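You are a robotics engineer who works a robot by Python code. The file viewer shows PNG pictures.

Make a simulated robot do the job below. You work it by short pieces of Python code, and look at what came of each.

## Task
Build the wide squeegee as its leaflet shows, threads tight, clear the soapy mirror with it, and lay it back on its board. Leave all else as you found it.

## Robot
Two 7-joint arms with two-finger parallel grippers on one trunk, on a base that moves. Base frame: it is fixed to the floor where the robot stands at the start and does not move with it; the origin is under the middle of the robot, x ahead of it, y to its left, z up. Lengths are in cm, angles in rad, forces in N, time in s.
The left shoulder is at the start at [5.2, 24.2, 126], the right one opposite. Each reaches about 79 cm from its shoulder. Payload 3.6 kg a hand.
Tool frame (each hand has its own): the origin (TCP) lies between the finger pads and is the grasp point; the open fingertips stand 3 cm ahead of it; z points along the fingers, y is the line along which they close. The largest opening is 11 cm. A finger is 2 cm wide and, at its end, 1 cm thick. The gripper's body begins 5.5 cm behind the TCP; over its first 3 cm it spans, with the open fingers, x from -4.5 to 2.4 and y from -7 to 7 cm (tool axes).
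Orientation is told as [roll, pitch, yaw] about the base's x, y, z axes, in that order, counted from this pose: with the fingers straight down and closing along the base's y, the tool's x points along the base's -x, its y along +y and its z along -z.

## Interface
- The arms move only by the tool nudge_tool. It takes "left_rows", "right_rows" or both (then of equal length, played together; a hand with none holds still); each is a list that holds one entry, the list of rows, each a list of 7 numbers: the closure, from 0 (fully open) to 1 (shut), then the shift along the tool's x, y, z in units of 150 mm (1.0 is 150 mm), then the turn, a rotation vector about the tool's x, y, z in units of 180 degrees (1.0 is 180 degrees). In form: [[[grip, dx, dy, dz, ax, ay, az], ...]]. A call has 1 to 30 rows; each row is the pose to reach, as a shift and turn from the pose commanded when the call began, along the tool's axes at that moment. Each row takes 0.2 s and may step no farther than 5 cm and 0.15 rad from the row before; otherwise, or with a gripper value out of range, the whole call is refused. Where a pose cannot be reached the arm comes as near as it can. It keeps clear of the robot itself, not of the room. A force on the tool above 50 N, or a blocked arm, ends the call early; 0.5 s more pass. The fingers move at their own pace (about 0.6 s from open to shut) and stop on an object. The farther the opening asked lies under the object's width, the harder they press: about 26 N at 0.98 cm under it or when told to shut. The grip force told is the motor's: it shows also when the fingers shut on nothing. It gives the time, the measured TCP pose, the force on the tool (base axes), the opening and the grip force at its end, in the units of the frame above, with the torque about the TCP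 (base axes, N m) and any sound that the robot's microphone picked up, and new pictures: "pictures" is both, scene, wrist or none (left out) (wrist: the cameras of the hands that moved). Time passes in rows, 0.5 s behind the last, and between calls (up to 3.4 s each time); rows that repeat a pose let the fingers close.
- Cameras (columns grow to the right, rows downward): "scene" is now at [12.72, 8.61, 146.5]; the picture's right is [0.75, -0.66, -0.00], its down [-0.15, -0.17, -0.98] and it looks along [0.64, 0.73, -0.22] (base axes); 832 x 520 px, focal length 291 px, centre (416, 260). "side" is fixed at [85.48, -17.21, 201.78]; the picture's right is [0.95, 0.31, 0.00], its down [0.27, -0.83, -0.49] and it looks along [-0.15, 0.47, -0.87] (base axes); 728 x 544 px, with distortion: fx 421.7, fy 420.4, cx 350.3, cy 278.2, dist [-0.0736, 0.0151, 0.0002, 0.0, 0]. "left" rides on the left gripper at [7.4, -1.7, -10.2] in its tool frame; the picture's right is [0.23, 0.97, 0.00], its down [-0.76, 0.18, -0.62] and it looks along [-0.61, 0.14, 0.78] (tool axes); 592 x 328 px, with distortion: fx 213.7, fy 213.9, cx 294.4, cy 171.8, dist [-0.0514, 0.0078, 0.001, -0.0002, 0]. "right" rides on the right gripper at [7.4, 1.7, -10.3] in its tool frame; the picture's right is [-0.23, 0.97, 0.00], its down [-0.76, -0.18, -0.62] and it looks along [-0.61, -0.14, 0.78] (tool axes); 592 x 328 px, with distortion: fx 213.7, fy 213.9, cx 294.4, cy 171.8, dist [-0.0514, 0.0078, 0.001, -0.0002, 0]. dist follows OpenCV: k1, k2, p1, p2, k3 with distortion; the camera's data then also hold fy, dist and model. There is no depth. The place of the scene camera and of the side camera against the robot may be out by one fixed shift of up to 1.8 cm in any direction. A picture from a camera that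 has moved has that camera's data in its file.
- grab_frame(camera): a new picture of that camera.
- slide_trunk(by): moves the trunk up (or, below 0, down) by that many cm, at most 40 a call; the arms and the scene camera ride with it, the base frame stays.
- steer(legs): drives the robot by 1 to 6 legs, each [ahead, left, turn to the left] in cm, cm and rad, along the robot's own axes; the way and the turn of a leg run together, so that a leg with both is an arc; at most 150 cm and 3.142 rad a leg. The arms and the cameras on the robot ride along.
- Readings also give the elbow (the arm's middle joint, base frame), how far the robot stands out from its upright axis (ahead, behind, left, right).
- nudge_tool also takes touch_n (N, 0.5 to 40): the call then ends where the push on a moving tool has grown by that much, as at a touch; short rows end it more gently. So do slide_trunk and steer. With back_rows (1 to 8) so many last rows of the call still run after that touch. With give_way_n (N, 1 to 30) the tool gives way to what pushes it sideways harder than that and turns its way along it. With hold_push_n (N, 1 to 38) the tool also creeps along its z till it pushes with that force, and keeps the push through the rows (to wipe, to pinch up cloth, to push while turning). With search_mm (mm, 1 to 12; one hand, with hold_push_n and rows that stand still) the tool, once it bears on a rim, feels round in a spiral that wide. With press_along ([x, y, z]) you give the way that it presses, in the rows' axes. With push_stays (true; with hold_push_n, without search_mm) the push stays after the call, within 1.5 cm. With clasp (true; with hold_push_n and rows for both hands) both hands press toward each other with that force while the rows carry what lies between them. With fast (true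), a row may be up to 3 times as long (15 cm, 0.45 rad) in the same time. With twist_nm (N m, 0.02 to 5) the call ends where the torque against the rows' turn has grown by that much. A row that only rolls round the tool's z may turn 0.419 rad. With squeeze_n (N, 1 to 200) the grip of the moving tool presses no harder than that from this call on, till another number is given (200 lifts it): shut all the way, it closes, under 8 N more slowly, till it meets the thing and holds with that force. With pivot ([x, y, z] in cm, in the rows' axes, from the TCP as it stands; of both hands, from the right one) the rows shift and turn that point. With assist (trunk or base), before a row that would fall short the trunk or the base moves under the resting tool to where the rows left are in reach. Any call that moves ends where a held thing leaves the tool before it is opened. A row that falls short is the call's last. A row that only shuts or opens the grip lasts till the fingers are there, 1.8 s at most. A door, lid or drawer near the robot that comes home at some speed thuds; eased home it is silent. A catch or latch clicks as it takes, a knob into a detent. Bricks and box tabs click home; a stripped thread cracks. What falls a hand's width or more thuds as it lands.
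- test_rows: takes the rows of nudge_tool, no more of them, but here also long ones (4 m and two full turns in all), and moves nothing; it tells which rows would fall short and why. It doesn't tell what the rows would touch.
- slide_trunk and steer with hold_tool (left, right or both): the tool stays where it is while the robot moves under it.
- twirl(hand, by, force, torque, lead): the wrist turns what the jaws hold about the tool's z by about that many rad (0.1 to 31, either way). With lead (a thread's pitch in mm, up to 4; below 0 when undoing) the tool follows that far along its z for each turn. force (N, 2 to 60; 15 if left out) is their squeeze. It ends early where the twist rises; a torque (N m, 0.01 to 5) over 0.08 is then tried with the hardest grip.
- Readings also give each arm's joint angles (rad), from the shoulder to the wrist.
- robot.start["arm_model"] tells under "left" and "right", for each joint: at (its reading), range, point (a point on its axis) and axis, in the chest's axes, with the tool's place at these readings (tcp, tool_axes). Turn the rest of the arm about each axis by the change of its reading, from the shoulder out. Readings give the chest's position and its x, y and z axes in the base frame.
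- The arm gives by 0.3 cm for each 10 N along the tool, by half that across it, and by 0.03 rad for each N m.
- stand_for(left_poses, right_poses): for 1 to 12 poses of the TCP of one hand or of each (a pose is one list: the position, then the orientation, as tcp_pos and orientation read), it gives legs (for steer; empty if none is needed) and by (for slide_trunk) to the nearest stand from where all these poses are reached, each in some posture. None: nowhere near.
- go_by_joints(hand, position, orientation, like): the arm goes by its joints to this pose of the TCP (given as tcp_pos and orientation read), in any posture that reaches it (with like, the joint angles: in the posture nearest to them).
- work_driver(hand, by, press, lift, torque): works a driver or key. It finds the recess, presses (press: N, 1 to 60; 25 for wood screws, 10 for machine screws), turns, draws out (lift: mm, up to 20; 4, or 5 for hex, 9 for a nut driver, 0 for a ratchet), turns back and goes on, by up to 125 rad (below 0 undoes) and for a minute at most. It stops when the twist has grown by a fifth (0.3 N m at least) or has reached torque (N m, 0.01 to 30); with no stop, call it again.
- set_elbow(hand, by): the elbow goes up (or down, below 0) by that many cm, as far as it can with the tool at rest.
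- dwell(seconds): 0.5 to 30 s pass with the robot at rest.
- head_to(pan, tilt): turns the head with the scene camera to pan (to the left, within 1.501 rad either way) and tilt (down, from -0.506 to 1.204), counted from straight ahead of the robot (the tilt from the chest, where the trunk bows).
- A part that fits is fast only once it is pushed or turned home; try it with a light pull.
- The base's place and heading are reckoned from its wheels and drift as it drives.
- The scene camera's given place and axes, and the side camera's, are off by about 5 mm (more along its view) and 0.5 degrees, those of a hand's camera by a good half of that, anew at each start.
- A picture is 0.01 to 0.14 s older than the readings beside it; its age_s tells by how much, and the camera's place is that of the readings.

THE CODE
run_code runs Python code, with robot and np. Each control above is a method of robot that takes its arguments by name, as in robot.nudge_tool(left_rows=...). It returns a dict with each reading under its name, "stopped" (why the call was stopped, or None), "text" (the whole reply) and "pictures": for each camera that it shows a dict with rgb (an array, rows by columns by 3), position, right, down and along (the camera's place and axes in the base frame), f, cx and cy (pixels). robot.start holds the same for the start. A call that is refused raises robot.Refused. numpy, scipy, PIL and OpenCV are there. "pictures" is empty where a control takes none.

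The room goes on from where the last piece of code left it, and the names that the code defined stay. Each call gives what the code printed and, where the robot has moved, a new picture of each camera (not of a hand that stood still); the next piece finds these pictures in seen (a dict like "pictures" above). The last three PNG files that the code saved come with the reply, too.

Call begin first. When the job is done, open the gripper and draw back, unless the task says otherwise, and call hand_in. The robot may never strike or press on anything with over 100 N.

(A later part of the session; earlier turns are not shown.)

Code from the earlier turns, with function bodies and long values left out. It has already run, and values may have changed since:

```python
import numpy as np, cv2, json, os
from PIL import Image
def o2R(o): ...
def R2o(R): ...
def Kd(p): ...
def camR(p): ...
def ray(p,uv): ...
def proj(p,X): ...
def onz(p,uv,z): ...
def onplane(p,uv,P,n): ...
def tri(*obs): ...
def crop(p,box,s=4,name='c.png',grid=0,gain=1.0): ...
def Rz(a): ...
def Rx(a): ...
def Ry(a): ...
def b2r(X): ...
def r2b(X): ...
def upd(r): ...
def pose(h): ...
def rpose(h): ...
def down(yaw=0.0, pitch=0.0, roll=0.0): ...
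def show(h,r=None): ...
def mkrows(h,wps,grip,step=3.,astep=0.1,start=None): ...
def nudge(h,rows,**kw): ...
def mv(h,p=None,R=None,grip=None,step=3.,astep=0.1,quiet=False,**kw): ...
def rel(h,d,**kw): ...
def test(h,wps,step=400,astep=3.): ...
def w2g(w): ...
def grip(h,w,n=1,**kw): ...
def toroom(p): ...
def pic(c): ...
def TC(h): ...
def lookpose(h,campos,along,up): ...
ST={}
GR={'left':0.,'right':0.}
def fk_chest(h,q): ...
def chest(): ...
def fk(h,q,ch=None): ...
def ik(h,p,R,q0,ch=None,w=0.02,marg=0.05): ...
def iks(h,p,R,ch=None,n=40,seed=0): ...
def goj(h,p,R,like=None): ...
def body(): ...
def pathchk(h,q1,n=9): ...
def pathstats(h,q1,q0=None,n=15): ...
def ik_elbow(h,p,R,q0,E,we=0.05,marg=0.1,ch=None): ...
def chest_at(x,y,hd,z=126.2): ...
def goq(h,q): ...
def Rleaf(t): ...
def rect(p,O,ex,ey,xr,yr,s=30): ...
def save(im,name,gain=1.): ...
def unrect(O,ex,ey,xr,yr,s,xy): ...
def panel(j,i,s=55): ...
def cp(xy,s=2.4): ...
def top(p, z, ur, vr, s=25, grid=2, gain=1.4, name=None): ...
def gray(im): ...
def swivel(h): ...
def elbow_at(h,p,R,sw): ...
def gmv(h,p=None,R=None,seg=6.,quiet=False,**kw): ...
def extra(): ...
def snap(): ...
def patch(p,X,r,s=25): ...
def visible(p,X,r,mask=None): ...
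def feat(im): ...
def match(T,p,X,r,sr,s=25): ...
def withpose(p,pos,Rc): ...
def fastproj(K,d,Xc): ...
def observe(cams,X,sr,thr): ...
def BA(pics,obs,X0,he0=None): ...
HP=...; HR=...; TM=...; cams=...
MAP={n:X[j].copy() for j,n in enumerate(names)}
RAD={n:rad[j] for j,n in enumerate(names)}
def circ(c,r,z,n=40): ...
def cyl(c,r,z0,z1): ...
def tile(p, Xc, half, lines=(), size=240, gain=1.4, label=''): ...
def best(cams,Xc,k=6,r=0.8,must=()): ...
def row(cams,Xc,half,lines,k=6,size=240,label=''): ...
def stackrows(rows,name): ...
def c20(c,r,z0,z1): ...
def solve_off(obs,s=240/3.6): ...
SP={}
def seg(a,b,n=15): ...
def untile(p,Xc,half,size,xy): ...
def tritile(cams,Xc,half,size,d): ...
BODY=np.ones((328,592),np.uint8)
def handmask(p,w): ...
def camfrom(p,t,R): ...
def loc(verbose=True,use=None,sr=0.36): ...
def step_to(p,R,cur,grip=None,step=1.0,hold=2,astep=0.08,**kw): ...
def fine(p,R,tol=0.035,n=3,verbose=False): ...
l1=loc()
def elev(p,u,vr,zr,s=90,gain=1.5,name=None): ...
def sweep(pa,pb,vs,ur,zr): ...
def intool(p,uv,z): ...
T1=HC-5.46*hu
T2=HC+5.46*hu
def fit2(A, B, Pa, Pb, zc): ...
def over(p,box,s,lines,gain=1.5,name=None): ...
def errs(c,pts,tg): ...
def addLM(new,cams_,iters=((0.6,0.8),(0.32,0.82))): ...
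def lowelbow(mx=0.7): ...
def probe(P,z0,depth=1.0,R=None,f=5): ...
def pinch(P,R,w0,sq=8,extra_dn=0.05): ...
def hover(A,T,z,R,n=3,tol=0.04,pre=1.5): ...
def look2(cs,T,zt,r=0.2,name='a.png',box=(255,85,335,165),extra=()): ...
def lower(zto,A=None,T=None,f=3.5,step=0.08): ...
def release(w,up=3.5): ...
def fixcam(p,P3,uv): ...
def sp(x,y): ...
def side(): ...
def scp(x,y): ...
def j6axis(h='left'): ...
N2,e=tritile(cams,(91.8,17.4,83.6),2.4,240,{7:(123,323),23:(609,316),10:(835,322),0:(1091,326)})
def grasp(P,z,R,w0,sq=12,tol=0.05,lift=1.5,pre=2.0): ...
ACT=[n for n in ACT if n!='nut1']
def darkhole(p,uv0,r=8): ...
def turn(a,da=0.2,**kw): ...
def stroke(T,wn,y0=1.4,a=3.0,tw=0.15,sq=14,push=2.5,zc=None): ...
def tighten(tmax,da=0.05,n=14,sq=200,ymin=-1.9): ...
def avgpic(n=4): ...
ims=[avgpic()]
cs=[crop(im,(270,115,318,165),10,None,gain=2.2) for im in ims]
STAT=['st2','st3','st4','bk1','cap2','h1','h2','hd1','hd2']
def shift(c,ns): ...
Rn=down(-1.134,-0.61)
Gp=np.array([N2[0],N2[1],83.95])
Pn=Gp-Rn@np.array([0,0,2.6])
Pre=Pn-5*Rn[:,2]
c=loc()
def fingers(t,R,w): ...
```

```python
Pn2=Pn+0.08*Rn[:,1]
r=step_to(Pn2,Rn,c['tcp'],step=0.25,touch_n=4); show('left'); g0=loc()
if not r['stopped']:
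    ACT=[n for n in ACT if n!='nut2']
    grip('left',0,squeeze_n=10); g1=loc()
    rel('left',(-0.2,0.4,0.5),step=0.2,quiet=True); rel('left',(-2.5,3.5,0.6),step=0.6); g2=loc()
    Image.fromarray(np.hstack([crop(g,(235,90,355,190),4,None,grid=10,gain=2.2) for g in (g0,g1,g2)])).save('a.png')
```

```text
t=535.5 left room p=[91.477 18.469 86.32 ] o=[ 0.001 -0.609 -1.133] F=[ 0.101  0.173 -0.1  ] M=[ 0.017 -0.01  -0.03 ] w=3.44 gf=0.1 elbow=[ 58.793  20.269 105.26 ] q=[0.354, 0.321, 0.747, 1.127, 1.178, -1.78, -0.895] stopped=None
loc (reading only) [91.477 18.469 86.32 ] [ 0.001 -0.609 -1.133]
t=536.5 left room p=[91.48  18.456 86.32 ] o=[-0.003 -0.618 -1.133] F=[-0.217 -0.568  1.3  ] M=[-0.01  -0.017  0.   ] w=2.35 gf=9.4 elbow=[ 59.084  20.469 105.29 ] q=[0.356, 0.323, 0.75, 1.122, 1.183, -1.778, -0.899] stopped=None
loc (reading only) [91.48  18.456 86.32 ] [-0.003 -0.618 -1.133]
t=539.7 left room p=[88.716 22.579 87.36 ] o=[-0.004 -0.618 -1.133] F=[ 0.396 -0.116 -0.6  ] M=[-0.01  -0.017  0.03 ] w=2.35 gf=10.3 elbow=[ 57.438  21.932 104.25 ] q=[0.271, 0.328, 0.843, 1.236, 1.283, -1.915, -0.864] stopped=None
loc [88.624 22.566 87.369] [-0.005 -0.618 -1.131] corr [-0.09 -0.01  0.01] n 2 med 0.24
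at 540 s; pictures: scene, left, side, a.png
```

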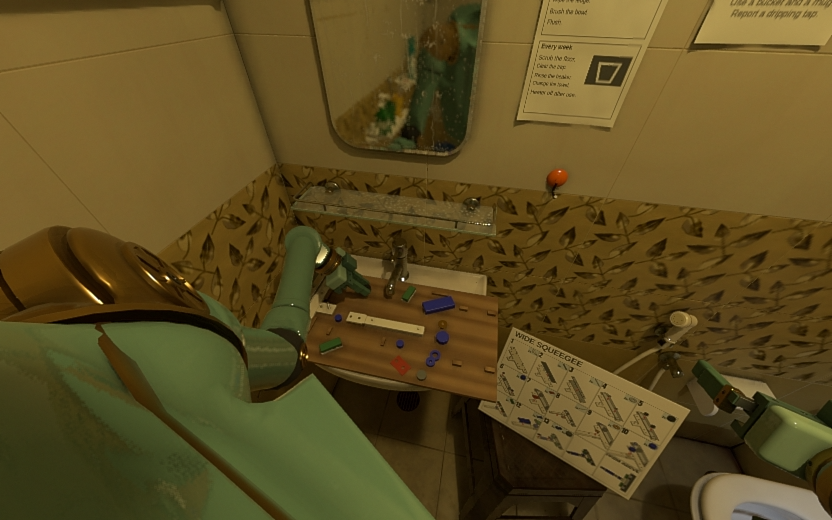

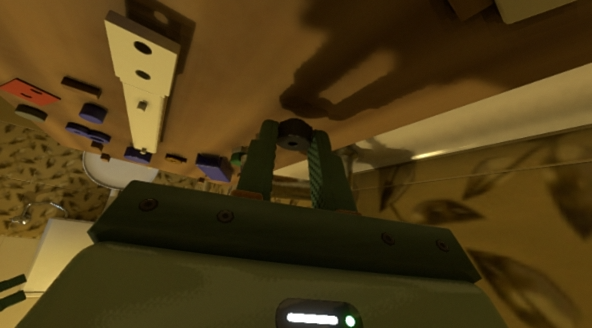

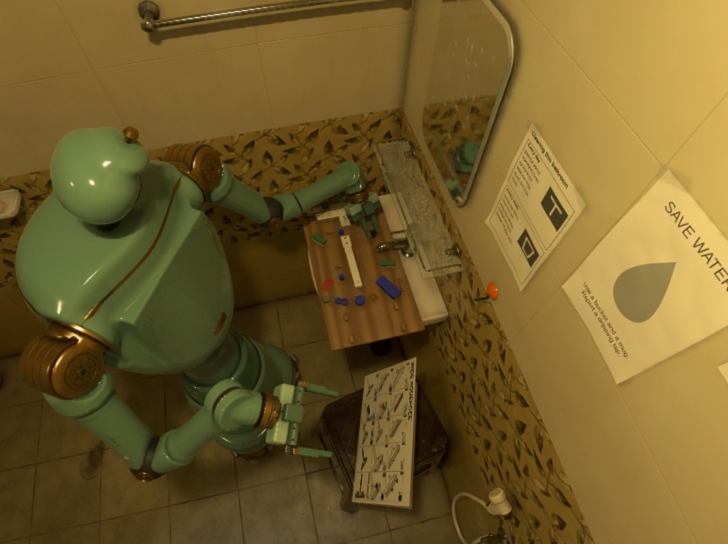

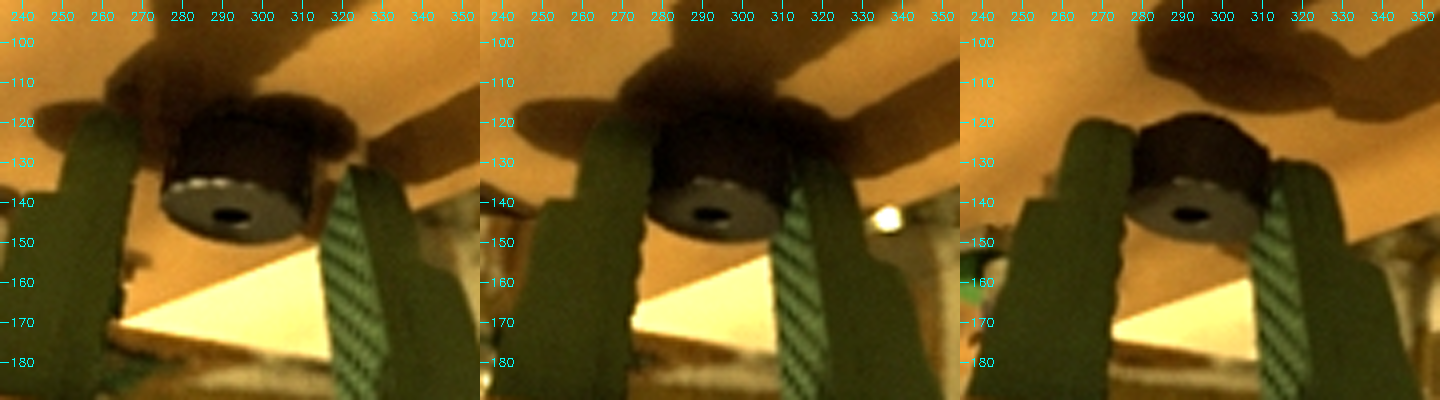

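```python
rel('left',(-3.1,0,-0.5),step=0.6,quiet=True)
r=rel('left',(0,0,-0.9),step=0.07,touch_n=3)
nudge('left',[[w2g(w),0,0,0,0,0,0] for w in(2.8,3.3,3.4,3.4)])
c=loc(); uv=darkhole(c,(292,143),r=8); Nn=onz(c,uv,84.42); print(uv,Nn)
nudge('left',[[GR['left'],0,0,-k/15,0,0,0] for k in(1,2,3,4,5)])
gmv('left',(85.5,21.5,90),down(0.016),step=2); c=loc(); uv=darkhole(c,proj(c,Nn),r=6); Nn=onz(c,uv,84.42); print(Nn)
over(c,(235,80,355,190),6,[circ(Nn,1.28,84.42)],gain=2,name='b.png');
```

```text
t=544.2 left room p=[85.595 22.356 86.25 ] o=[-0.003 -0.618 -1.133] F=[-0.345  0.202  1.2  ] M=[ 0.031 -0.007 -0.03 ] w=2.35 gf=9.7 elbow=[ 53.972  21.517 102.98 ] q=[0.18, 0.269, 0.864, 1.344, 1.314, -1.923, -0.859] stopped=stopped in row 11 (left hand): the force on the tool changed by as much as was asked; the commanded pose now lies on the row's line, as far along as the tool got
   >> stopped in row 11 (left hand): the force on the tool changed by as much as was asked; the commanded pose now lies on the row's line, as far along as the tool got
loc (reading only) [85.572 22.358 86.2  ] [-0.003 -0.616 -1.132]
[291.766 144.203] [86.107 21.106 84.42 ]
t=550.4 left room p=[85.54  21.472 89.98 ] o=[-0.002 -0.006  0.022] F=[-0.518  0.303 -0.1  ] M=[0.005 0.009 0.02 ] w=3.41 gf=0.1 elbow=[ 57.702  14.372 103.88 ] q=[0.407, 0.122, 0.752, 1.513, 0.714, -2.342, 0.62] stopped=None
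loc [85.497 21.357 89.999] [-0.002 -0.006  0.022] corr [-0.04 -0.12  0.02] n 9 med 0.54
[86.193 21.082 84.42 ]
at 550 s; pictures: scene, left, side, b.png
```

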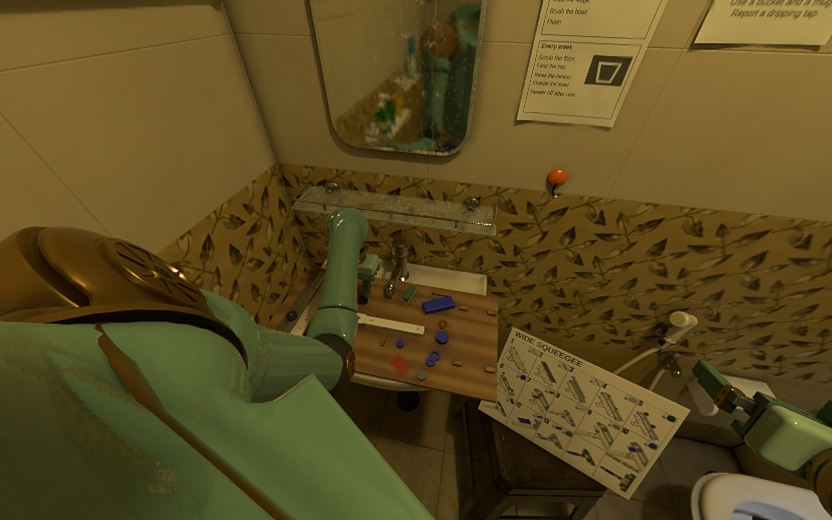

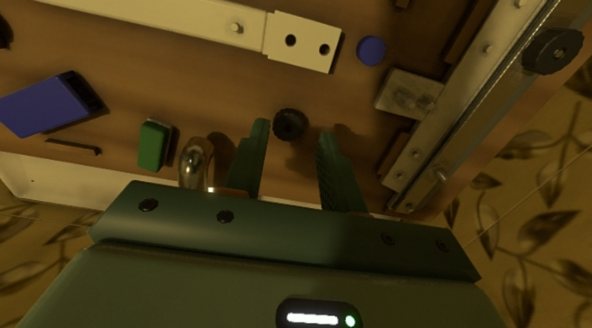

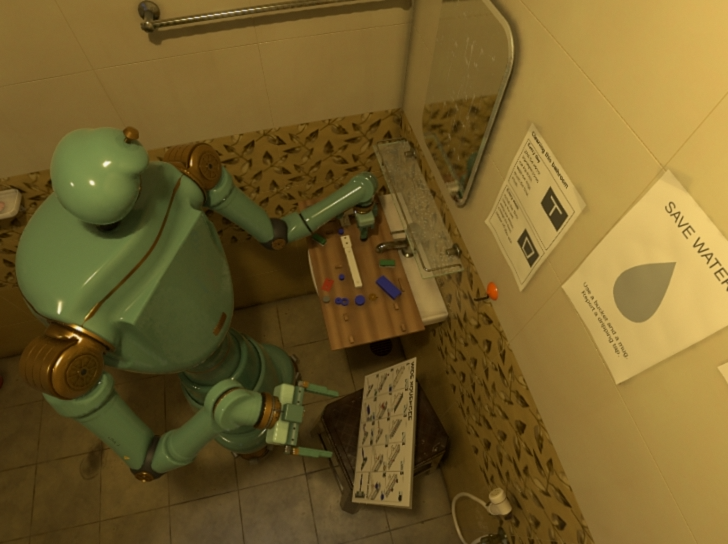

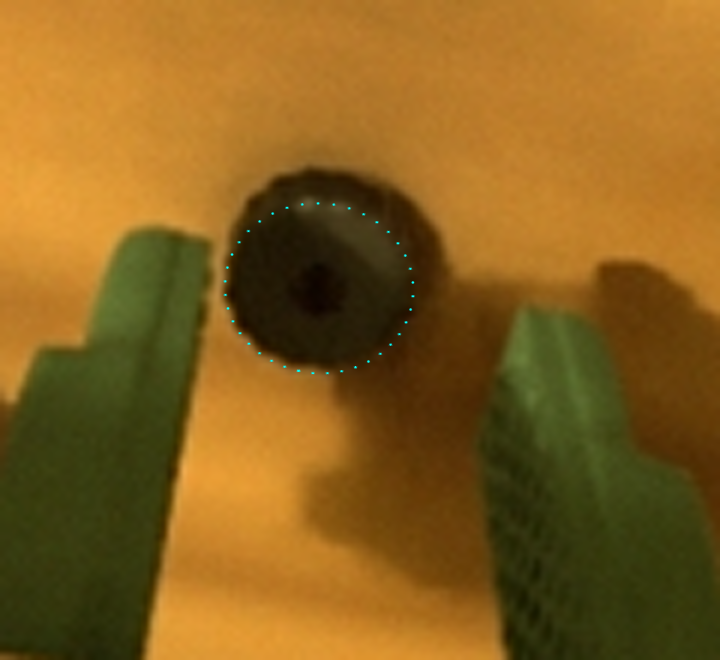

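```python
c=loc(False); step_to(np.array([86.17,21.08,86.65]),down(0.016),c['tcp'],step=0.4,touch_n=5); show('left')
c=fine((86.17,21.08,86.5),down(0.016),tol=0.07,n=1)
for it in range(4):
    c=loc(False); uv=darkhole(c,(293,144)); zt=c['tcp'][0][2]-84.41; a=intool(c,uv,zt); print(uv,a,c['tcp'][0])
    if abs(a[0])<0.05 and abs(a[1])<0.12: break
    nudge('left',[[GR['left'],0.7*a[0]/15,0.7*a[1]/15,0,0,0,0]]*2)
grip('left',0,squeeze_n=12); rel('left',(0,0,1.5),step=0.3,quiet=True); g2=loc(); uv=darkhole(g2,(293,144)); A=intool(g2,uv,zt); print(uv,A)
A[2]=3.75
gmv('left',(85,23,92),quiet=True,step=2); gmv('left',(85,33,92.3),down(0.7),quiet=True,step=2); lowelbow(); gmv('left',(86.8,36.2,92.3),down(1.4),step=2)
c1,c=hover(A,T2,89.9,down(1.4),pre=2.2)
look2([c1,c],T2,85.8,extra=[circ(T2,0.89,84.33,21)])
```

```text
t=552.9 left room p=[86.19  21.196 86.78 ] o=[ 0.003 -0.001  0.014] F=[-0.408  1.282  0.1  ] M=[ 0.035 -0.02  -0.03 ] w=3.41 gf=0.1 elbow=[ 57.591  15.804 103.56 ] q=[0.372, 0.171, 0.681, 1.384, 0.674, -2.155, 0.576] stopped=None
fine [86.156 21.068 86.456] [ 0.005 -0.001  0.014] err [0.014 0.012 0.044] [-0.005  0.001  0.002]
[292.019 144.978] [-0.025 -0.035  2.051] [86.156 21.067 86.461]
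t=554.7 left room p=[86.04  21.098 86.44 ] o=[ 0.005 -0.001  0.014] F=[0.247 1.014 1.   ] M=[ 0.005  0.009 -0.01 ] w=2.44 gf=10.2 elbow=[ 57.808  15.839 103.87 ] q=[0.37, 0.171, 0.679, 1.381, 0.67, -2.149, 0.574] stopped=None
loc [86.118 21.144 87.921] [ 0.005 -0.001  0.014] corr [-0.13 -0.08  0.02] n 9 med 0.55
[293.055 144.77 ] [0.006 0.029 2.051]
t=561.0 left room p=[86.904 36.262 92.33 ] o=[-0.001  0.005  1.408] F=[-0.497 -0.057  0.3  ] M=[0.032 0.016 0.03 ] w=2.44 gf=9.4 elbow=[ 64.709  18.043 108.23 ] q=[0.623, 0.321, 1.178, 1.265, 0.365, -2.201, 1.457] stopped=None
hover [86.984 36.308 89.846] [0.002 0.002 1.401] err [-0.068 -0.033]
at 566 s; pictures: scene, left, side, a.png
```

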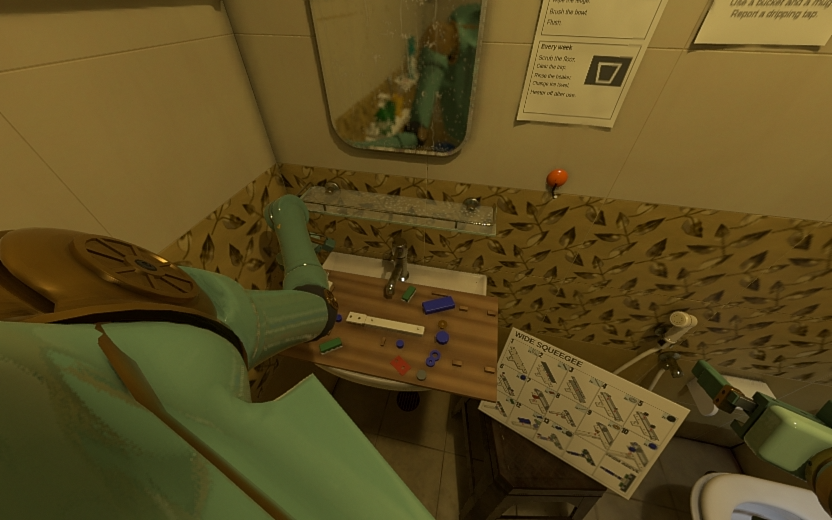

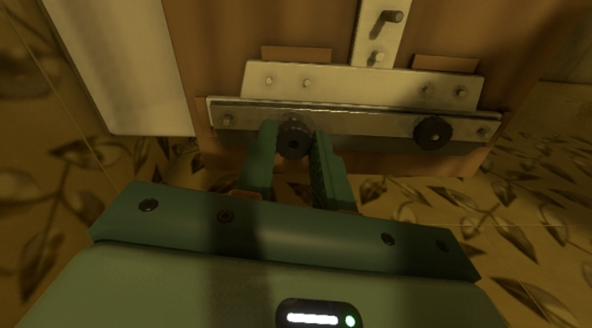

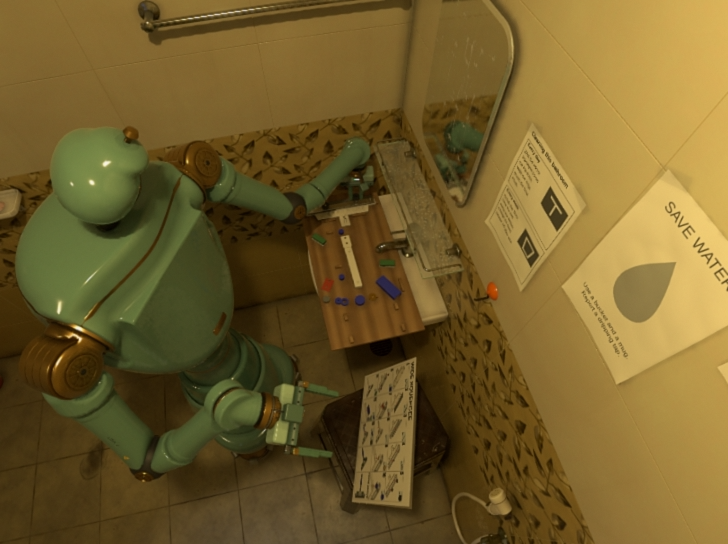

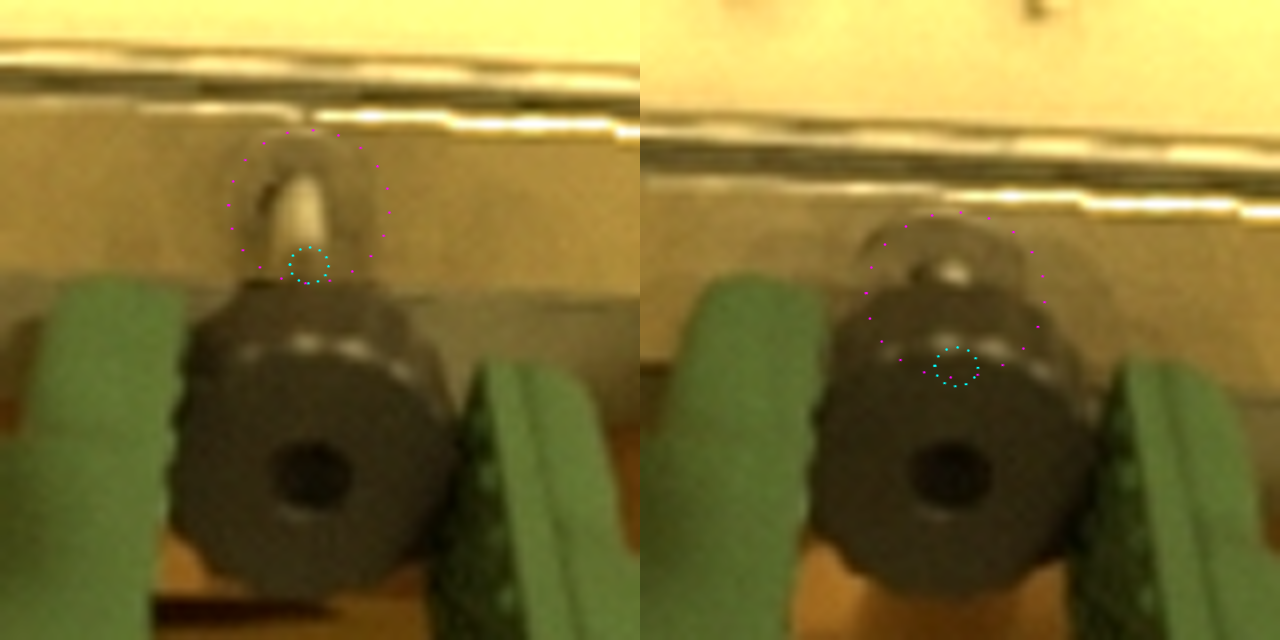

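```python
T2b=T2+np.array([0.06,0])
c2,st=lower(88.9,A,T2b,f=4,step=0.06)
if not st: c2,st=lower(87.9,A,T2b,f=4,step=0.05)
if c2['tcp'][0][2]<88.7:
    r=turn(3.0,hold_push_n=3,twist_nm=0.2)
    for i in range(7):
        if r['stopped']: break
        r=stroke(T2b,2.55,tw=0.2,zc=max(88.05,88.35-0.05*i))
```

```text
lower [86.995 36.222 88.944] F [-0.173  0.101  0.1  ]  [-0.019  0.053] 
lower [86.951 36.265 88.515] F [-0.065 -0.309  1.5  ] stopped [0.016 0.012] pose now lies on the row's line, as far along as the tool got
t=576.5 left room p=[86.828 36.33  88.46 ] o=[ 0.004  0.001 -1.607] F=[0.943 0.027 2.5  ] M=[0.043 0.033 0.03 ] w=2.44 gf=9.8 elbow=[ 58.692  29.473 108.25 ] q=[0.182, 0.63, 0.583, 1.15, 1.091, -1.998, -1.131] stopped=None
fine [86.955 36.27  88.348] [0.001 0.001 1.397] err [-0.016 -0.003  0.002] [ 0.001 -0.002  0.003]
t=588.3 left room p=[86.86  36.404 88.27 ] o=[-0.002  0.005 -1.598] F=[ 0.949 -0.556  1.   ] M=[-0.014 -0.004  0.03 ] w=2.4 gf=12.7 elbow=[ 58.676  29.783 108.48 ] q=[0.188, 0.625, 0.581, 1.14, 1.075, -1.991, -1.131] stopped=None
fine [86.98  36.274 88.297] [0.001 0.002 1.403] err [-0.041 -0.007  0.003] [ 0.002 -0.002 -0.003]
t=600.1 left room p=[86.902 36.437 88.36 ] o=[ 0.     0.003 -1.599] F=[-1.583  0.464  4.   ] M=[-0.018  0.068  0.04 ] w=2.38 gf=12.4 elbow=[ 58.578  29.655 108.59 ] q=[0.192, 0.625, 0.588, 1.138, 1.073, -1.993, -1.134] stopped=None
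fine [86.962 36.222 88.152] [ 0.004 -0.001  1.402] err [-0.022  0.045  0.098] [-0.002 -0.004 -0.002]
t=613.1 left room p=[86.787 36.319 88.13 ] o=[ 0.003  0.003 -1.608] F=[-1.157  0.794  3.9  ] M=[-0.065 -0.032  0.01 ] w=2.26 gf=12.9 elbow=[ 58.651  29.543 108.09 ] q=[0.188, 0.62, 0.588, 1.141, 1.068, -1.986, -1.148] stopped=None
fine [87.    36.279 88.22 ] [ 0.006 -0.001  1.4  ] err [-0.061 -0.011 -0.02 ] [-0.002 -0.006 -0.   ]
t=625.0 left room p=[86.788 36.202 88.13 ] o=[-0.002  0.001 -1.606] F=[-1.842  0.615  4.8  ] M=[ 0.031 -0.007  0.03 ] w=2.33 gf=12.0 elbow=[ 58.69   29.114 108.05 ] q=[0.197, 0.616, 0.595, 1.134, 1.063, -1.995, -1.15] stopped=None
fine [86.903 36.324 88.135] [-0.    -0.004  1.398] err [ 0.036 -0.057  0.015] [-0.004  0.001  0.002]
t=637.0 left room p=[86.863 36.309 87.95 ] o=[-0.004 -0.002 -1.606] F=[-1.109 -0.509  4.6  ] M=[0.001 0.022 0.02 ] w=2.41 gf=12.7 elbow=[ 58.9    29.096 108.23 ] q=[0.204, 0.614, 0.6, 1.126, 1.056, -1.997, -1.157] stopped=None
fine [86.919 36.306 88.112] [ 0.002 -0.003  1.403] err [ 0.021 -0.038 -0.012] [-0.003 -0.001 -0.003]
t=648.7 left room p=[86.761 36.334 88.08 ] o=[ 0.003  0.001 -1.6  ] F=[-0.259  0.152  1.7  ] M=[-0.01  -0.017  0.   ] w=2.43 gf=12.3 elbow=[ 58.931  29.17  108.07 ] q=[0.199, 0.607, 0.609, 1.138, 1.049, -1.993, -1.152] stopped=None
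fine [86.876 36.315 88.02 ] [-0.008 -0.002  1.405] err [ 0.063 -0.047  0.03 ] [-0.001  0.009 -0.005]
t=660.4 left room p=[86.838 36.347 88.06 ] o=[ 0.004  0.    -1.601] F=[ 0.429 -1.642  1.3  ] M=[-0.055 -0.014  0.09 ] w=2.42 gf=12.9 elbow=[ 58.685  29.106 107.81 ] q=[0.197, 0.602, 0.618, 1.143, 1.044, -1.995, -1.155] stopped=None
at 660 s; pictures: scene, left, side
```

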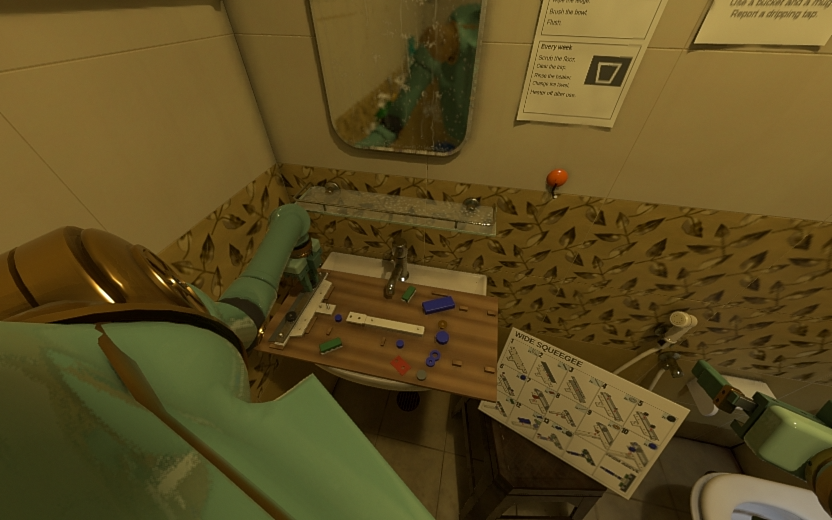

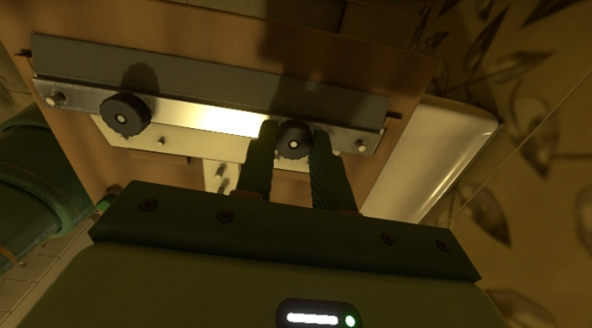

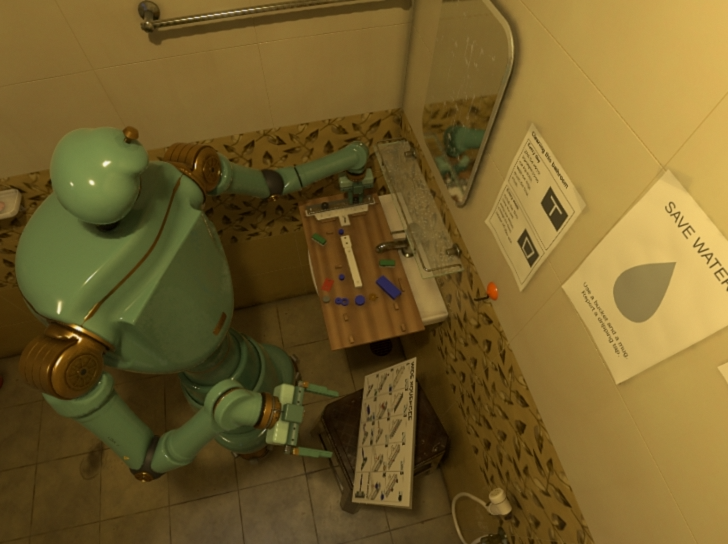

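```python
def regrip(T,wn,zc,y0=1.4):
    nudge('left',[[w2g(wn+0.9),0,0,0,0,0,0]]*2)
    mv('left',(T[0],T[1],zc),down(y0),quiet=True,astep=0.14); lowelbow(0.6)
    return fine((T[0],T[1],zc),down(y0),tol=0.06,n=3)
def tighten(tmax,da=0.12,n=30,sq=200,ymin=-1.9):
    if sq: nudge('left',[[1.0,0,0,0,0,0,0]]*2,squeeze_n=sq)
    y0=R2o(rpose('left')[1])[2]; out=[]; m=0; done=False
    for i in range(n):
        d=da if m<0.17 else 0.05
        nudge('left',[[1.0,0,0,0,0,0,d/2/np.pi],[1.0,0,0,0,0,0,d/np.pi],[1.0,0,0,0,0,0,d/np.pi]],twist_nm=0.35); m=float(b2r(ST['left_moment'])[2]); y=R2o(rpose('left')[1])[2]
        out.append((round(float(y0-y),2),round(m,2),ST['left_gripper_width']))
        if extra(): print(extra())
        if m>tmax: done=True; break
        if ST['stopped'] or y<ymin or b2r(ST['left_elbow'])[1]>41: break
    print(out); show('left'); return done
regrip(T2b,2.55,88.05); done=tighten(0.34)
```

```text
fine [86.873 36.304 88.086] [-0.003 -0.003  1.401] err [ 0.066 -0.037 -0.036] [-0.002  0.004 -0.001]
[(0.12, 0.01, 2.25), (0.24, 0.08, 2.25), (0.35, 0.09, 2.25), (0.48, 0.05, 2.25), (0.6, 0.09, 2.25), (0.72, 0.08, 2.25), (0.84, 0.01, 2.25), (0.96, 0.11, 2.25), (1.08, 0.1, 2.25), (1.19, 0.1, 2.22), (1.32, 0.12, 2.22), (1.43, 0.21, 2.22), (1.49, 0.12, 2.22), (1.6, 0.14, 2.22), (1.72, 0.16, 2.22), (1.84, 0.17, 2.22), (1.96, 0.23, 2.22), (2.01, 0.19, 2.21), (2.06, 0.21, 2.21), (2.11, 0.24, 2.21), (2.16, 0.25, 2.21), (2.21, 0.22, 2.21), (2.26, 0.29, 2.21), (2.31, 0.24, 2.21), (2.36, 0.25, 2.21), (2.41, 0.3, 2.21), (2.47, 0.09, 2.21), (2.59, 0.16, 2.21), (2.71, 0.18, 2.21), (2.75, 0.21, 2.22)]
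t=693.7 left room p=[86.861 36.287 88.14 ] o=[ 0.002 -0.001 -1.351] F=[ 0.646 -1.074 -0.7  ] M=[-0.028 -0.088  0.21 ] w=2.22 gf=25.9 elbow=[ 58.993  28.346 107.7  ] q=[0.225, 0.578, 0.658, 1.141, 1.007, -2.023, -0.927] stopped=None
at 694 s; pictures: scene, left, side
```

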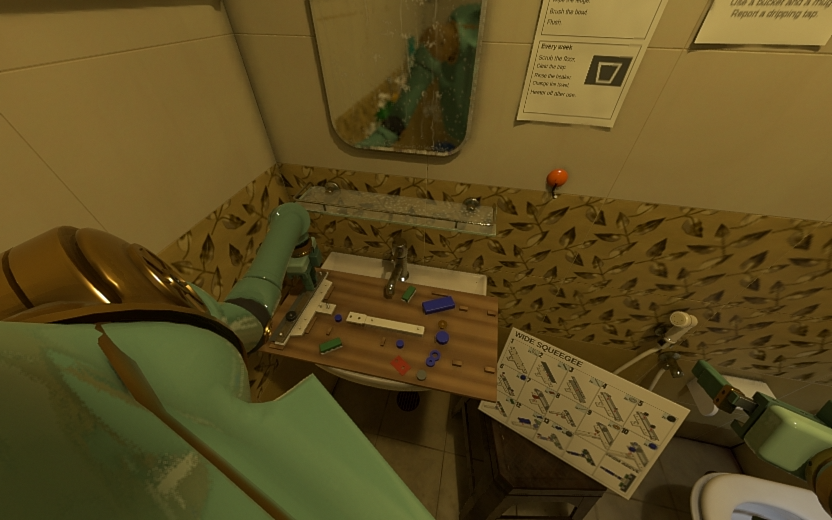

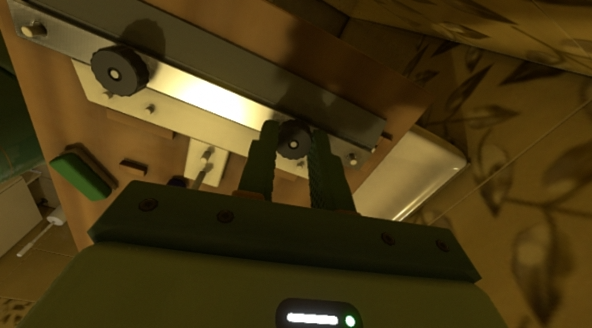

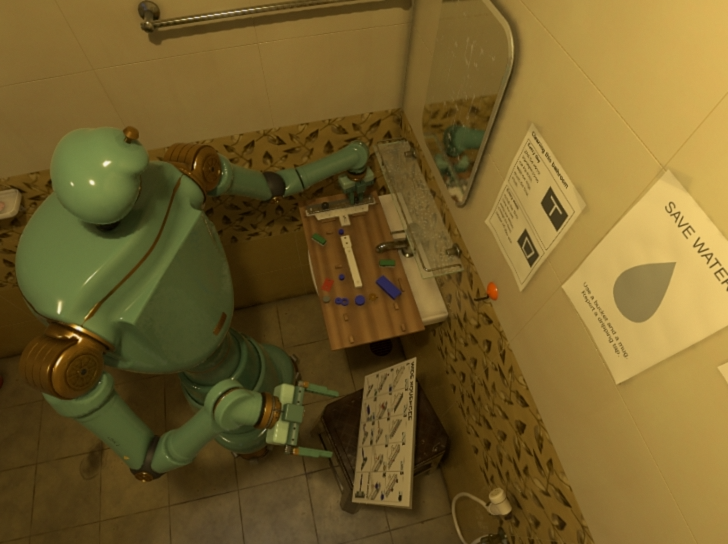

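```python
def breakaway(n=16,d=0.004,lim=0.5):
    y0=R2o(rpose('left')[1])[2]; out=[]
    for i in range(n):
        nudge('left',[[1.0,0,0,0,0,0,d/np.pi]]*2); m=float(b2r(ST['left_moment'])[2]); out.append((round(float(y0-R2o(rpose('left')[1])[2]),3),round(m,2)))
        if extra(): print(extra())
        if m>lim: break
    print(out); return max(o[1] for o in out)
breakaway()
print(ST['text'])
```

```text
[(0.007, 0.14), (0.009, 0.23), (0.017, 0.18), (0.017, 0.13), (0.022, 0.15), (0.028, 0.15), (0.029, 0.07), (0.032, 0.16), (0.038, 0.08), (0.043, 0.15), (0.047, 0.14), (0.05, 0.1), (0.056, 0.14), (0.058, 0.15), (0.061, 0.13), (0.069, 0.14)]
t: 702.4
left_tcp_pos: [56.56, 75.27, 88.15]
left_orientation: [0.0, -0.003, -0.89]
left_force: [0.4, -0.5, 0.1]
left_moment: [0.0, -0.01, 0.14]
left_gripper_width: 2.22
left_finger_force: 26.4
left_joint angles: [0.22, 0.588, 0.642, 1.138, 1.018, -2.016, -0.986]
left_elbow: [36.67, 54.15, 107.84]
right_tcp_pos: [73.95, -3.94, 112.19]
right_orientation: [0.074, -1.032, 0.155]
right_force: [0.4, 0.3, 0.1]
right_moment: [0.02, -0.01, 0.02]
right_gripper_width: 10.99
right_finger_force: 0.0
right_joint angles: [0.288, 0.337, -0.377, 2.313, 0.627, -1.648, 0.899]
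right_elbow: [40.26, -21.98, 103.75]
left joints allow a turn about the tool's z of: [2.094, -5.061]
trunk travel left (down, up): [-43.5, 32.8]
robot x, y, heading: [26.6, 11.19, 0.007]
stands out: [51.6, 28.2, 70.5, 40.2]
chest position: [28.54, 11.44, 132.19]
chest axes: [[0.9985, 0.0108, -0.0541], [-0.0108, 0.9999, -0.0002], [0.0541, 0.0008, 0.9985]]
head pan, tilt: [0.75, 0.75]
at 702 s; pictures: scene, left, side
```

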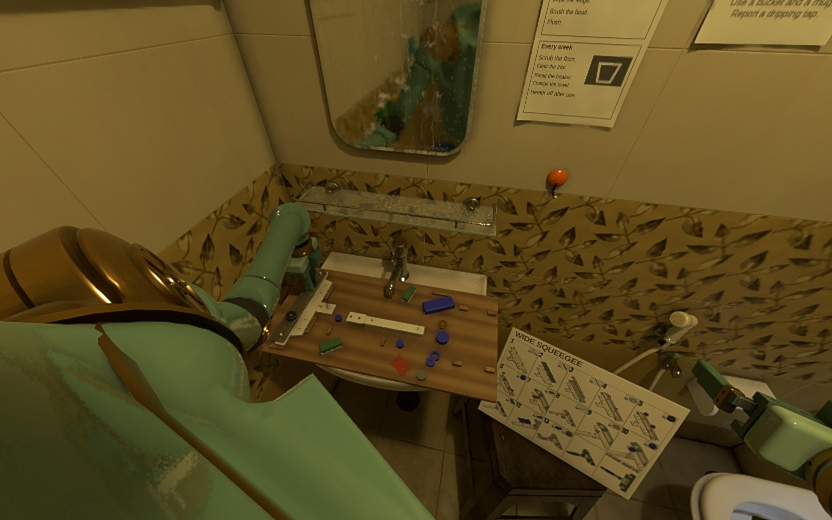

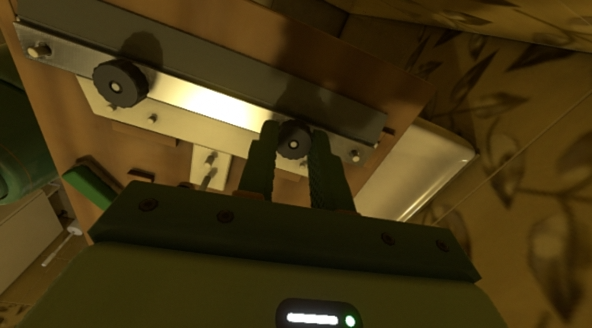

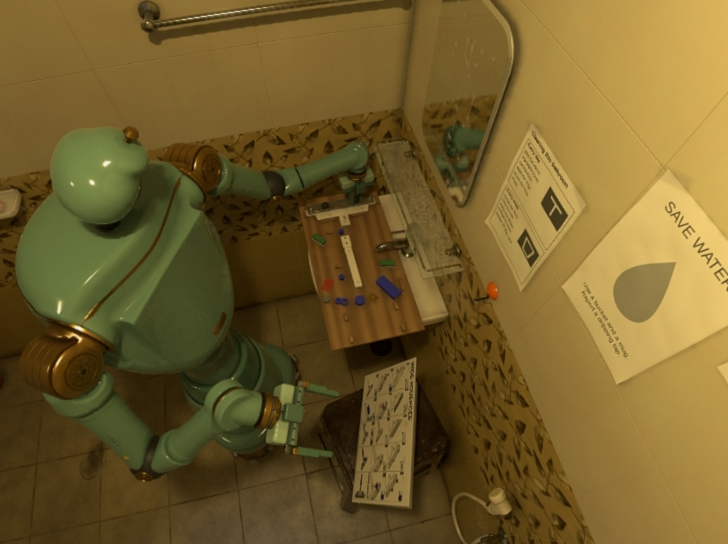

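```python
def trial(tw,a=0.16,n=8):
    nudge('left',[[w2g(3.0),0,0,0,0,0,0]]); nudge('left',[[1.0,0,0,0,0,0,0]]*2,squeeze_n=200)
    y0=R2o(rpose('left')[1])[2]; m0=b2r(ST['left_moment'])[2]
    r=nudge('left',[[1.0,0,0,0,0,0,a*(i+1)/n/np.pi] for i in range(n)],twist_nm=tw)
    print('limit',tw,'m0',m0.round(2),'turned',round(y0-R2o(rpose('left')[1])[2],3),'M',b2r(ST['left_moment'])[2].round(2),'w',ST['left_gripper_width'],extra()[:75]); return bool(r['stopped'])
regrip(T2b,2.55,88.05,y0=0.8)
for tw in (0.15,0.2,0.25,0.3,0.35,0.4):
    if not trial(tw): break
```

```text
fine [86.955 36.211 88.086] [ 0.001 -0.001  0.801] err [-0.016  0.056 -0.036] [-0.001  0.    -0.001]
limit 0.15 m0 -0.01 turned 0.006 M 0.0 w 2.33 stopped in row 2 (left hand): the torque grew by the amount asked; the comm
limit 0.2 m0 0.0 turned 0.008 M -0.02 w 2.32 stopped in row 3 (left hand): the torque grew by the amount asked; the comm
limit 0.25 m0 0.0 turned 0.006 M -0.06 w 2.31 stopped in row 3 (left hand): the torque grew by the amount asked; the comm
limit 0.3 m0 0.0 turned 0.019 M 0.03 w 2.32 stopped in row 3 (left hand): the torque grew by the amount asked; the comm
limit 0.35 m0 0.07 turned 0.031 M -0.03 w 2.36 stopped in row 4 (left hand): the torque grew by the amount asked; the comm
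limit 0.4 m0 0.01 turned 0.149 M 0.29 w 2.34
at 725 s; pictures: scene, left, side
```

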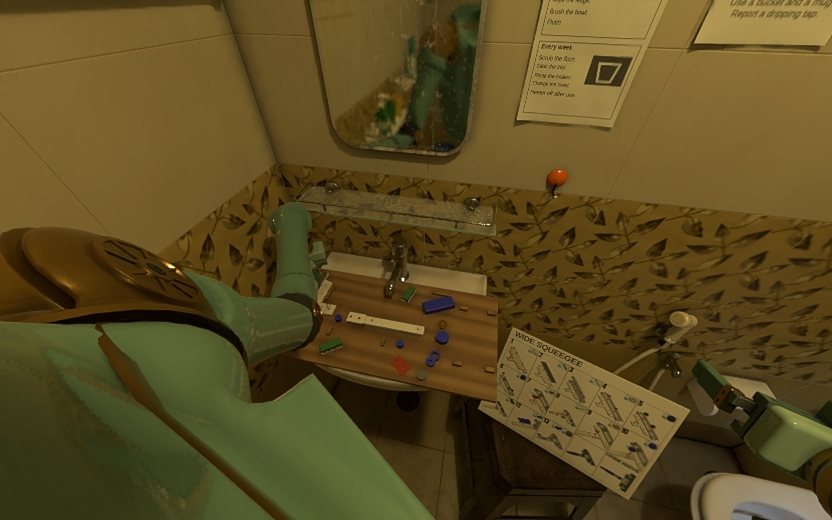

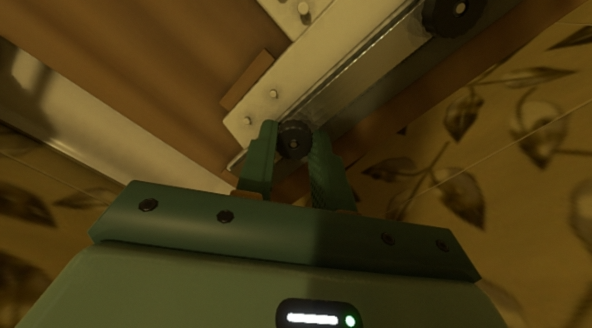

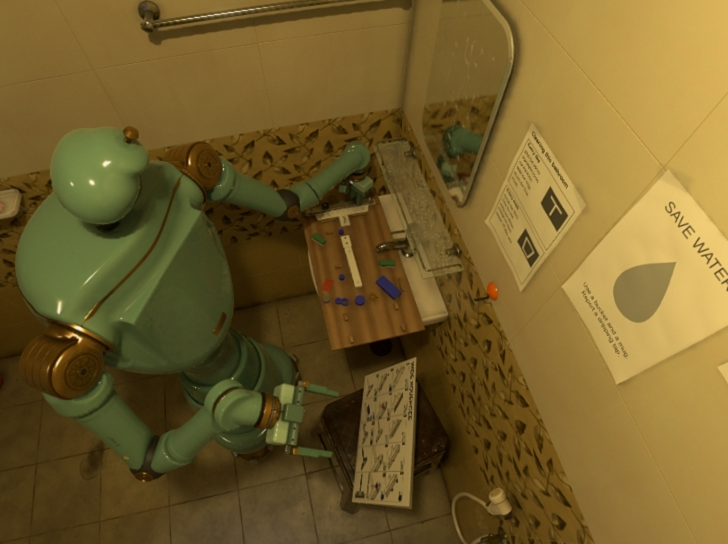

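```python
nudge('left',[[w2g(3.4),0,0,0,0,0,0]]*2); rel('left',(0,0,3),step=1,quiet=True)
gmv('left',(T1[0],T1[1],90.5),down(0.8),quiet=True); lowelbow(0.6)
c=fine((T1[0],T1[1],90.2),down(0.8),tol=0.1,n=1); step_to(np.array([T1[0],T1[1],88.1]),down(0.8),c['tcp'],step=0.4,touch_n=5); fine((T1[0],T1[1],88.05),down(0.8),tol=0.06,n=2)
for tw in (0.3,0.35,0.35):
    if not trial(tw): break
nudge('left',[[w2g(3.4),0,0,0,0,0,0]]*2); rel('left',(0,0,3.5),step=1,quiet=True)
gmv('left',(79.5,25.4,90.5),down(0.016),quiet=True); k2=loc()
stackrows([row(cams+[k2],(79.55,25.4,83.3),1.8,c20((79.55,25.4),.85,82.72,83.85),k=6),row(cams+[l1],(75.9,7.5,83.3),1.8,c20((75.9,7.5),.85,82.72,83.85),k=6)],'b.png')
```

```text
fine [75.999 36.082 90.171] [-0.002  0.003  0.796] err [-0.038  0.011  0.029] [ 0.003 -0.001  0.004]
fine [76.019 36.15  87.973] [-0.     0.006  0.802] err [-0.059 -0.058  0.077] [ 0.005 -0.004 -0.002]
limit 0.3 m0 0.0 turned 0.017 M -0.01 w 2.32 stopped in row 3 (left hand): the torque grew by the amount asked; the comm
limit 0.35 m0 0.0 turned 0.149 M 0.27 w 2.39 
loc [79.56  25.314 90.479] [-0.007 -0.005  0.015] corr [ 0.13 -0.04 -0.01] n 3 med 0.17
at 742 s; pictures: scene, left, side, b.png
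```

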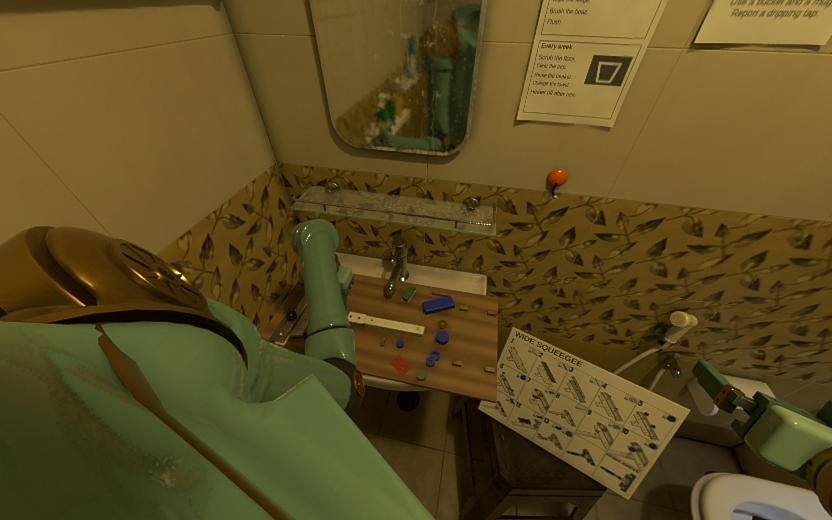

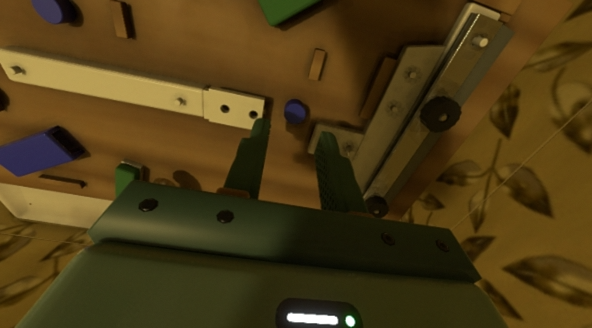

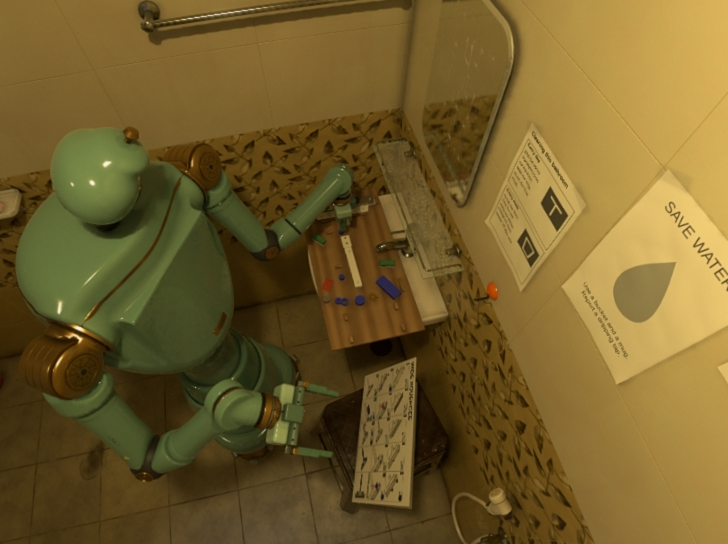

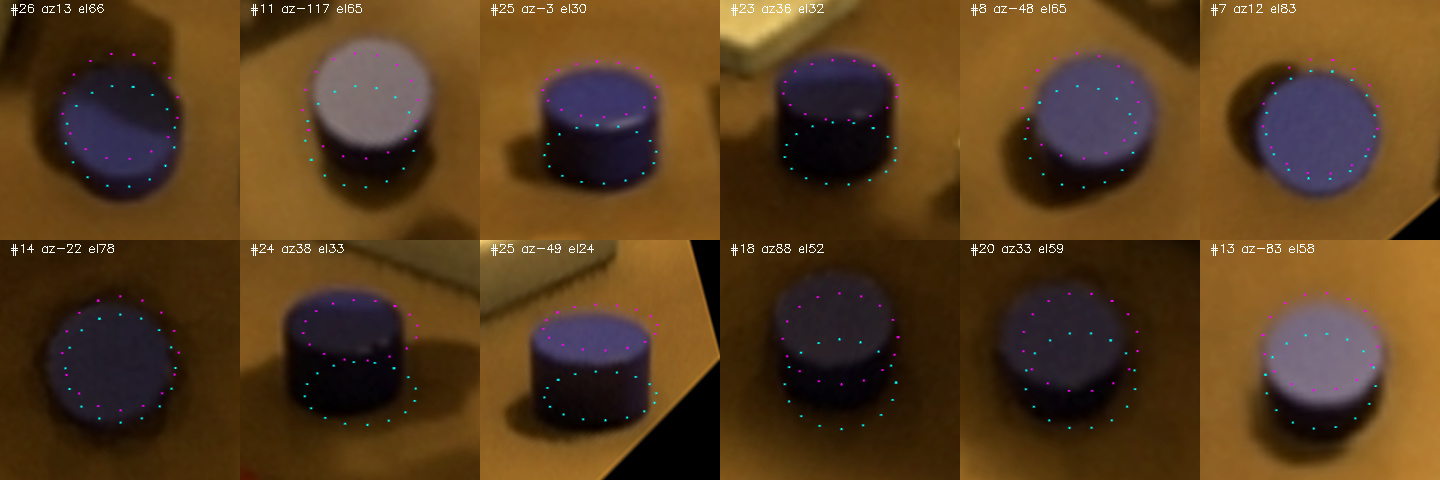

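```python
ACT=[n for n in ACT if n not in('cap2','cap1')]
def blueness(p):
    f=p['rgb'].astype(float)+4; return np.clip((f[...,2]/(f[...,0]+f[...,1])*2-0.55)/0.5,0,1)
def fitcyl(p,r,z0,z1,x0=(0,0),sc=blueness,fit_r=False):
    # silhouette of a cylinder along the tool's z, in tool axes
    K,d=Kd(p); B=sc(p); m=np.ones_like(BODY); ctr=fastproj(K,d,((np.array([[x0[0],x0[1],(z0+z1)/2]]))-HP)@HR)[0]; cx,cy=int(ctr[0]),int(ctr[1]); h=int(r*15+12); S=8
    Bc=B[cy-h:cy+h,cx-h:cx+h]
    def sil(x):
        P=np.vstack([circ(x,r,z0,48),circ(x,r,z1,48)]); uv=(fastproj(K,d,(P-HP)@HR)-[cx-h,cy-h]+.5)*S-.5
        im=np.zeros((2*h*S,2*h*S),np.uint8); cv2.fillConvexPoly(im,cv2.convexHull((uv*16).astype(np.int32)),255,cv2.LINE_8,4); return cv2.resize(im,(2*h,2*h),interpolation=cv2.INTER_AREA)/255
    from scipy.optimize import minimize
    s=minimize(lambda x:((sil(x)-Bc)**2).sum(),np.array(x0,float),method='Nelder-Mead',options=dict(initial_simplex=np.array(x0)+np.array([[0,0],[.2,0],[0,.2]]),xatol=.003,fatol=.01)); return s.x,s.fun
def intoolover(p,pts,box=(255,100,335,180),s=6,gain=2.2):
    t,R=p['tcp']; return over(p,box,s,[t+P@R.T for P in pts],gain=gain)
g0,g1,g2=grasp((79.36,25.38),86.1,down(1.45),2.5,sq=20,pre=2.2)
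zt=g1['tcp'][0][2]-83.86; x,f=fitcyl(g2,0.89,zt,zt+1.14); print(zt,x,f)
Image.fromarray(intoolover(g2,c20(x,0.89,zt,zt+1.14),s=8)).save('b.png')
```

```text
fine [79.365 25.386 88.269] [0.001 0.001 1.447] err [-0.005 -0.006  0.031] [ 0.001 -0.001  0.003]
fine [79.388 25.394 86.096] [-0.001 -0.002  1.452] err [-0.028 -0.014  0.004] [-0.002  0.001 -0.002]
t=750.1 left room p=[79.434 25.352 86.   ] o=[ 0.001 -0.002  1.45 ] F=[-0.526 -0.503 -0.1  ] M=[-0.014 -0.004 -0.02 ] w=1.72 gf=17.0 elbow=[ 57.048   7.105 104.97 ] q=[0.539, -0.119, 1.246, 1.625, 0.19, -2.049, 1.405] stopped=None
loc [79.453 25.369 85.982] [ 0.001 -0.002  1.45 ] corr [ 0.02  0.02 -0.02] n 3 med 0.22
t=751.5 left room p=[79.27 25.25 87.61] o=[-0.001 -0.002  1.45 ] F=[ 0.021 -0.36  -0.1  ] M=[-0.032 -0.016 -0.01 ] w=1.72 gf=17.4 elbow=[ 57.555   6.426 105.01 ] q=[0.567, -0.133, 1.258, 1.674, 0.187, -2.101, 1.401] stopped=None
loc [79.303 25.306 87.55 ] [-0.001 -0.002  1.451] corr [ 0.03  0.06 -0.06] n 4 med 0.29
2.121536152472288 [-0.02   0.108] 14.63203964679133
at 752 s; pictures: scene, left, side, a.png, b.png
```

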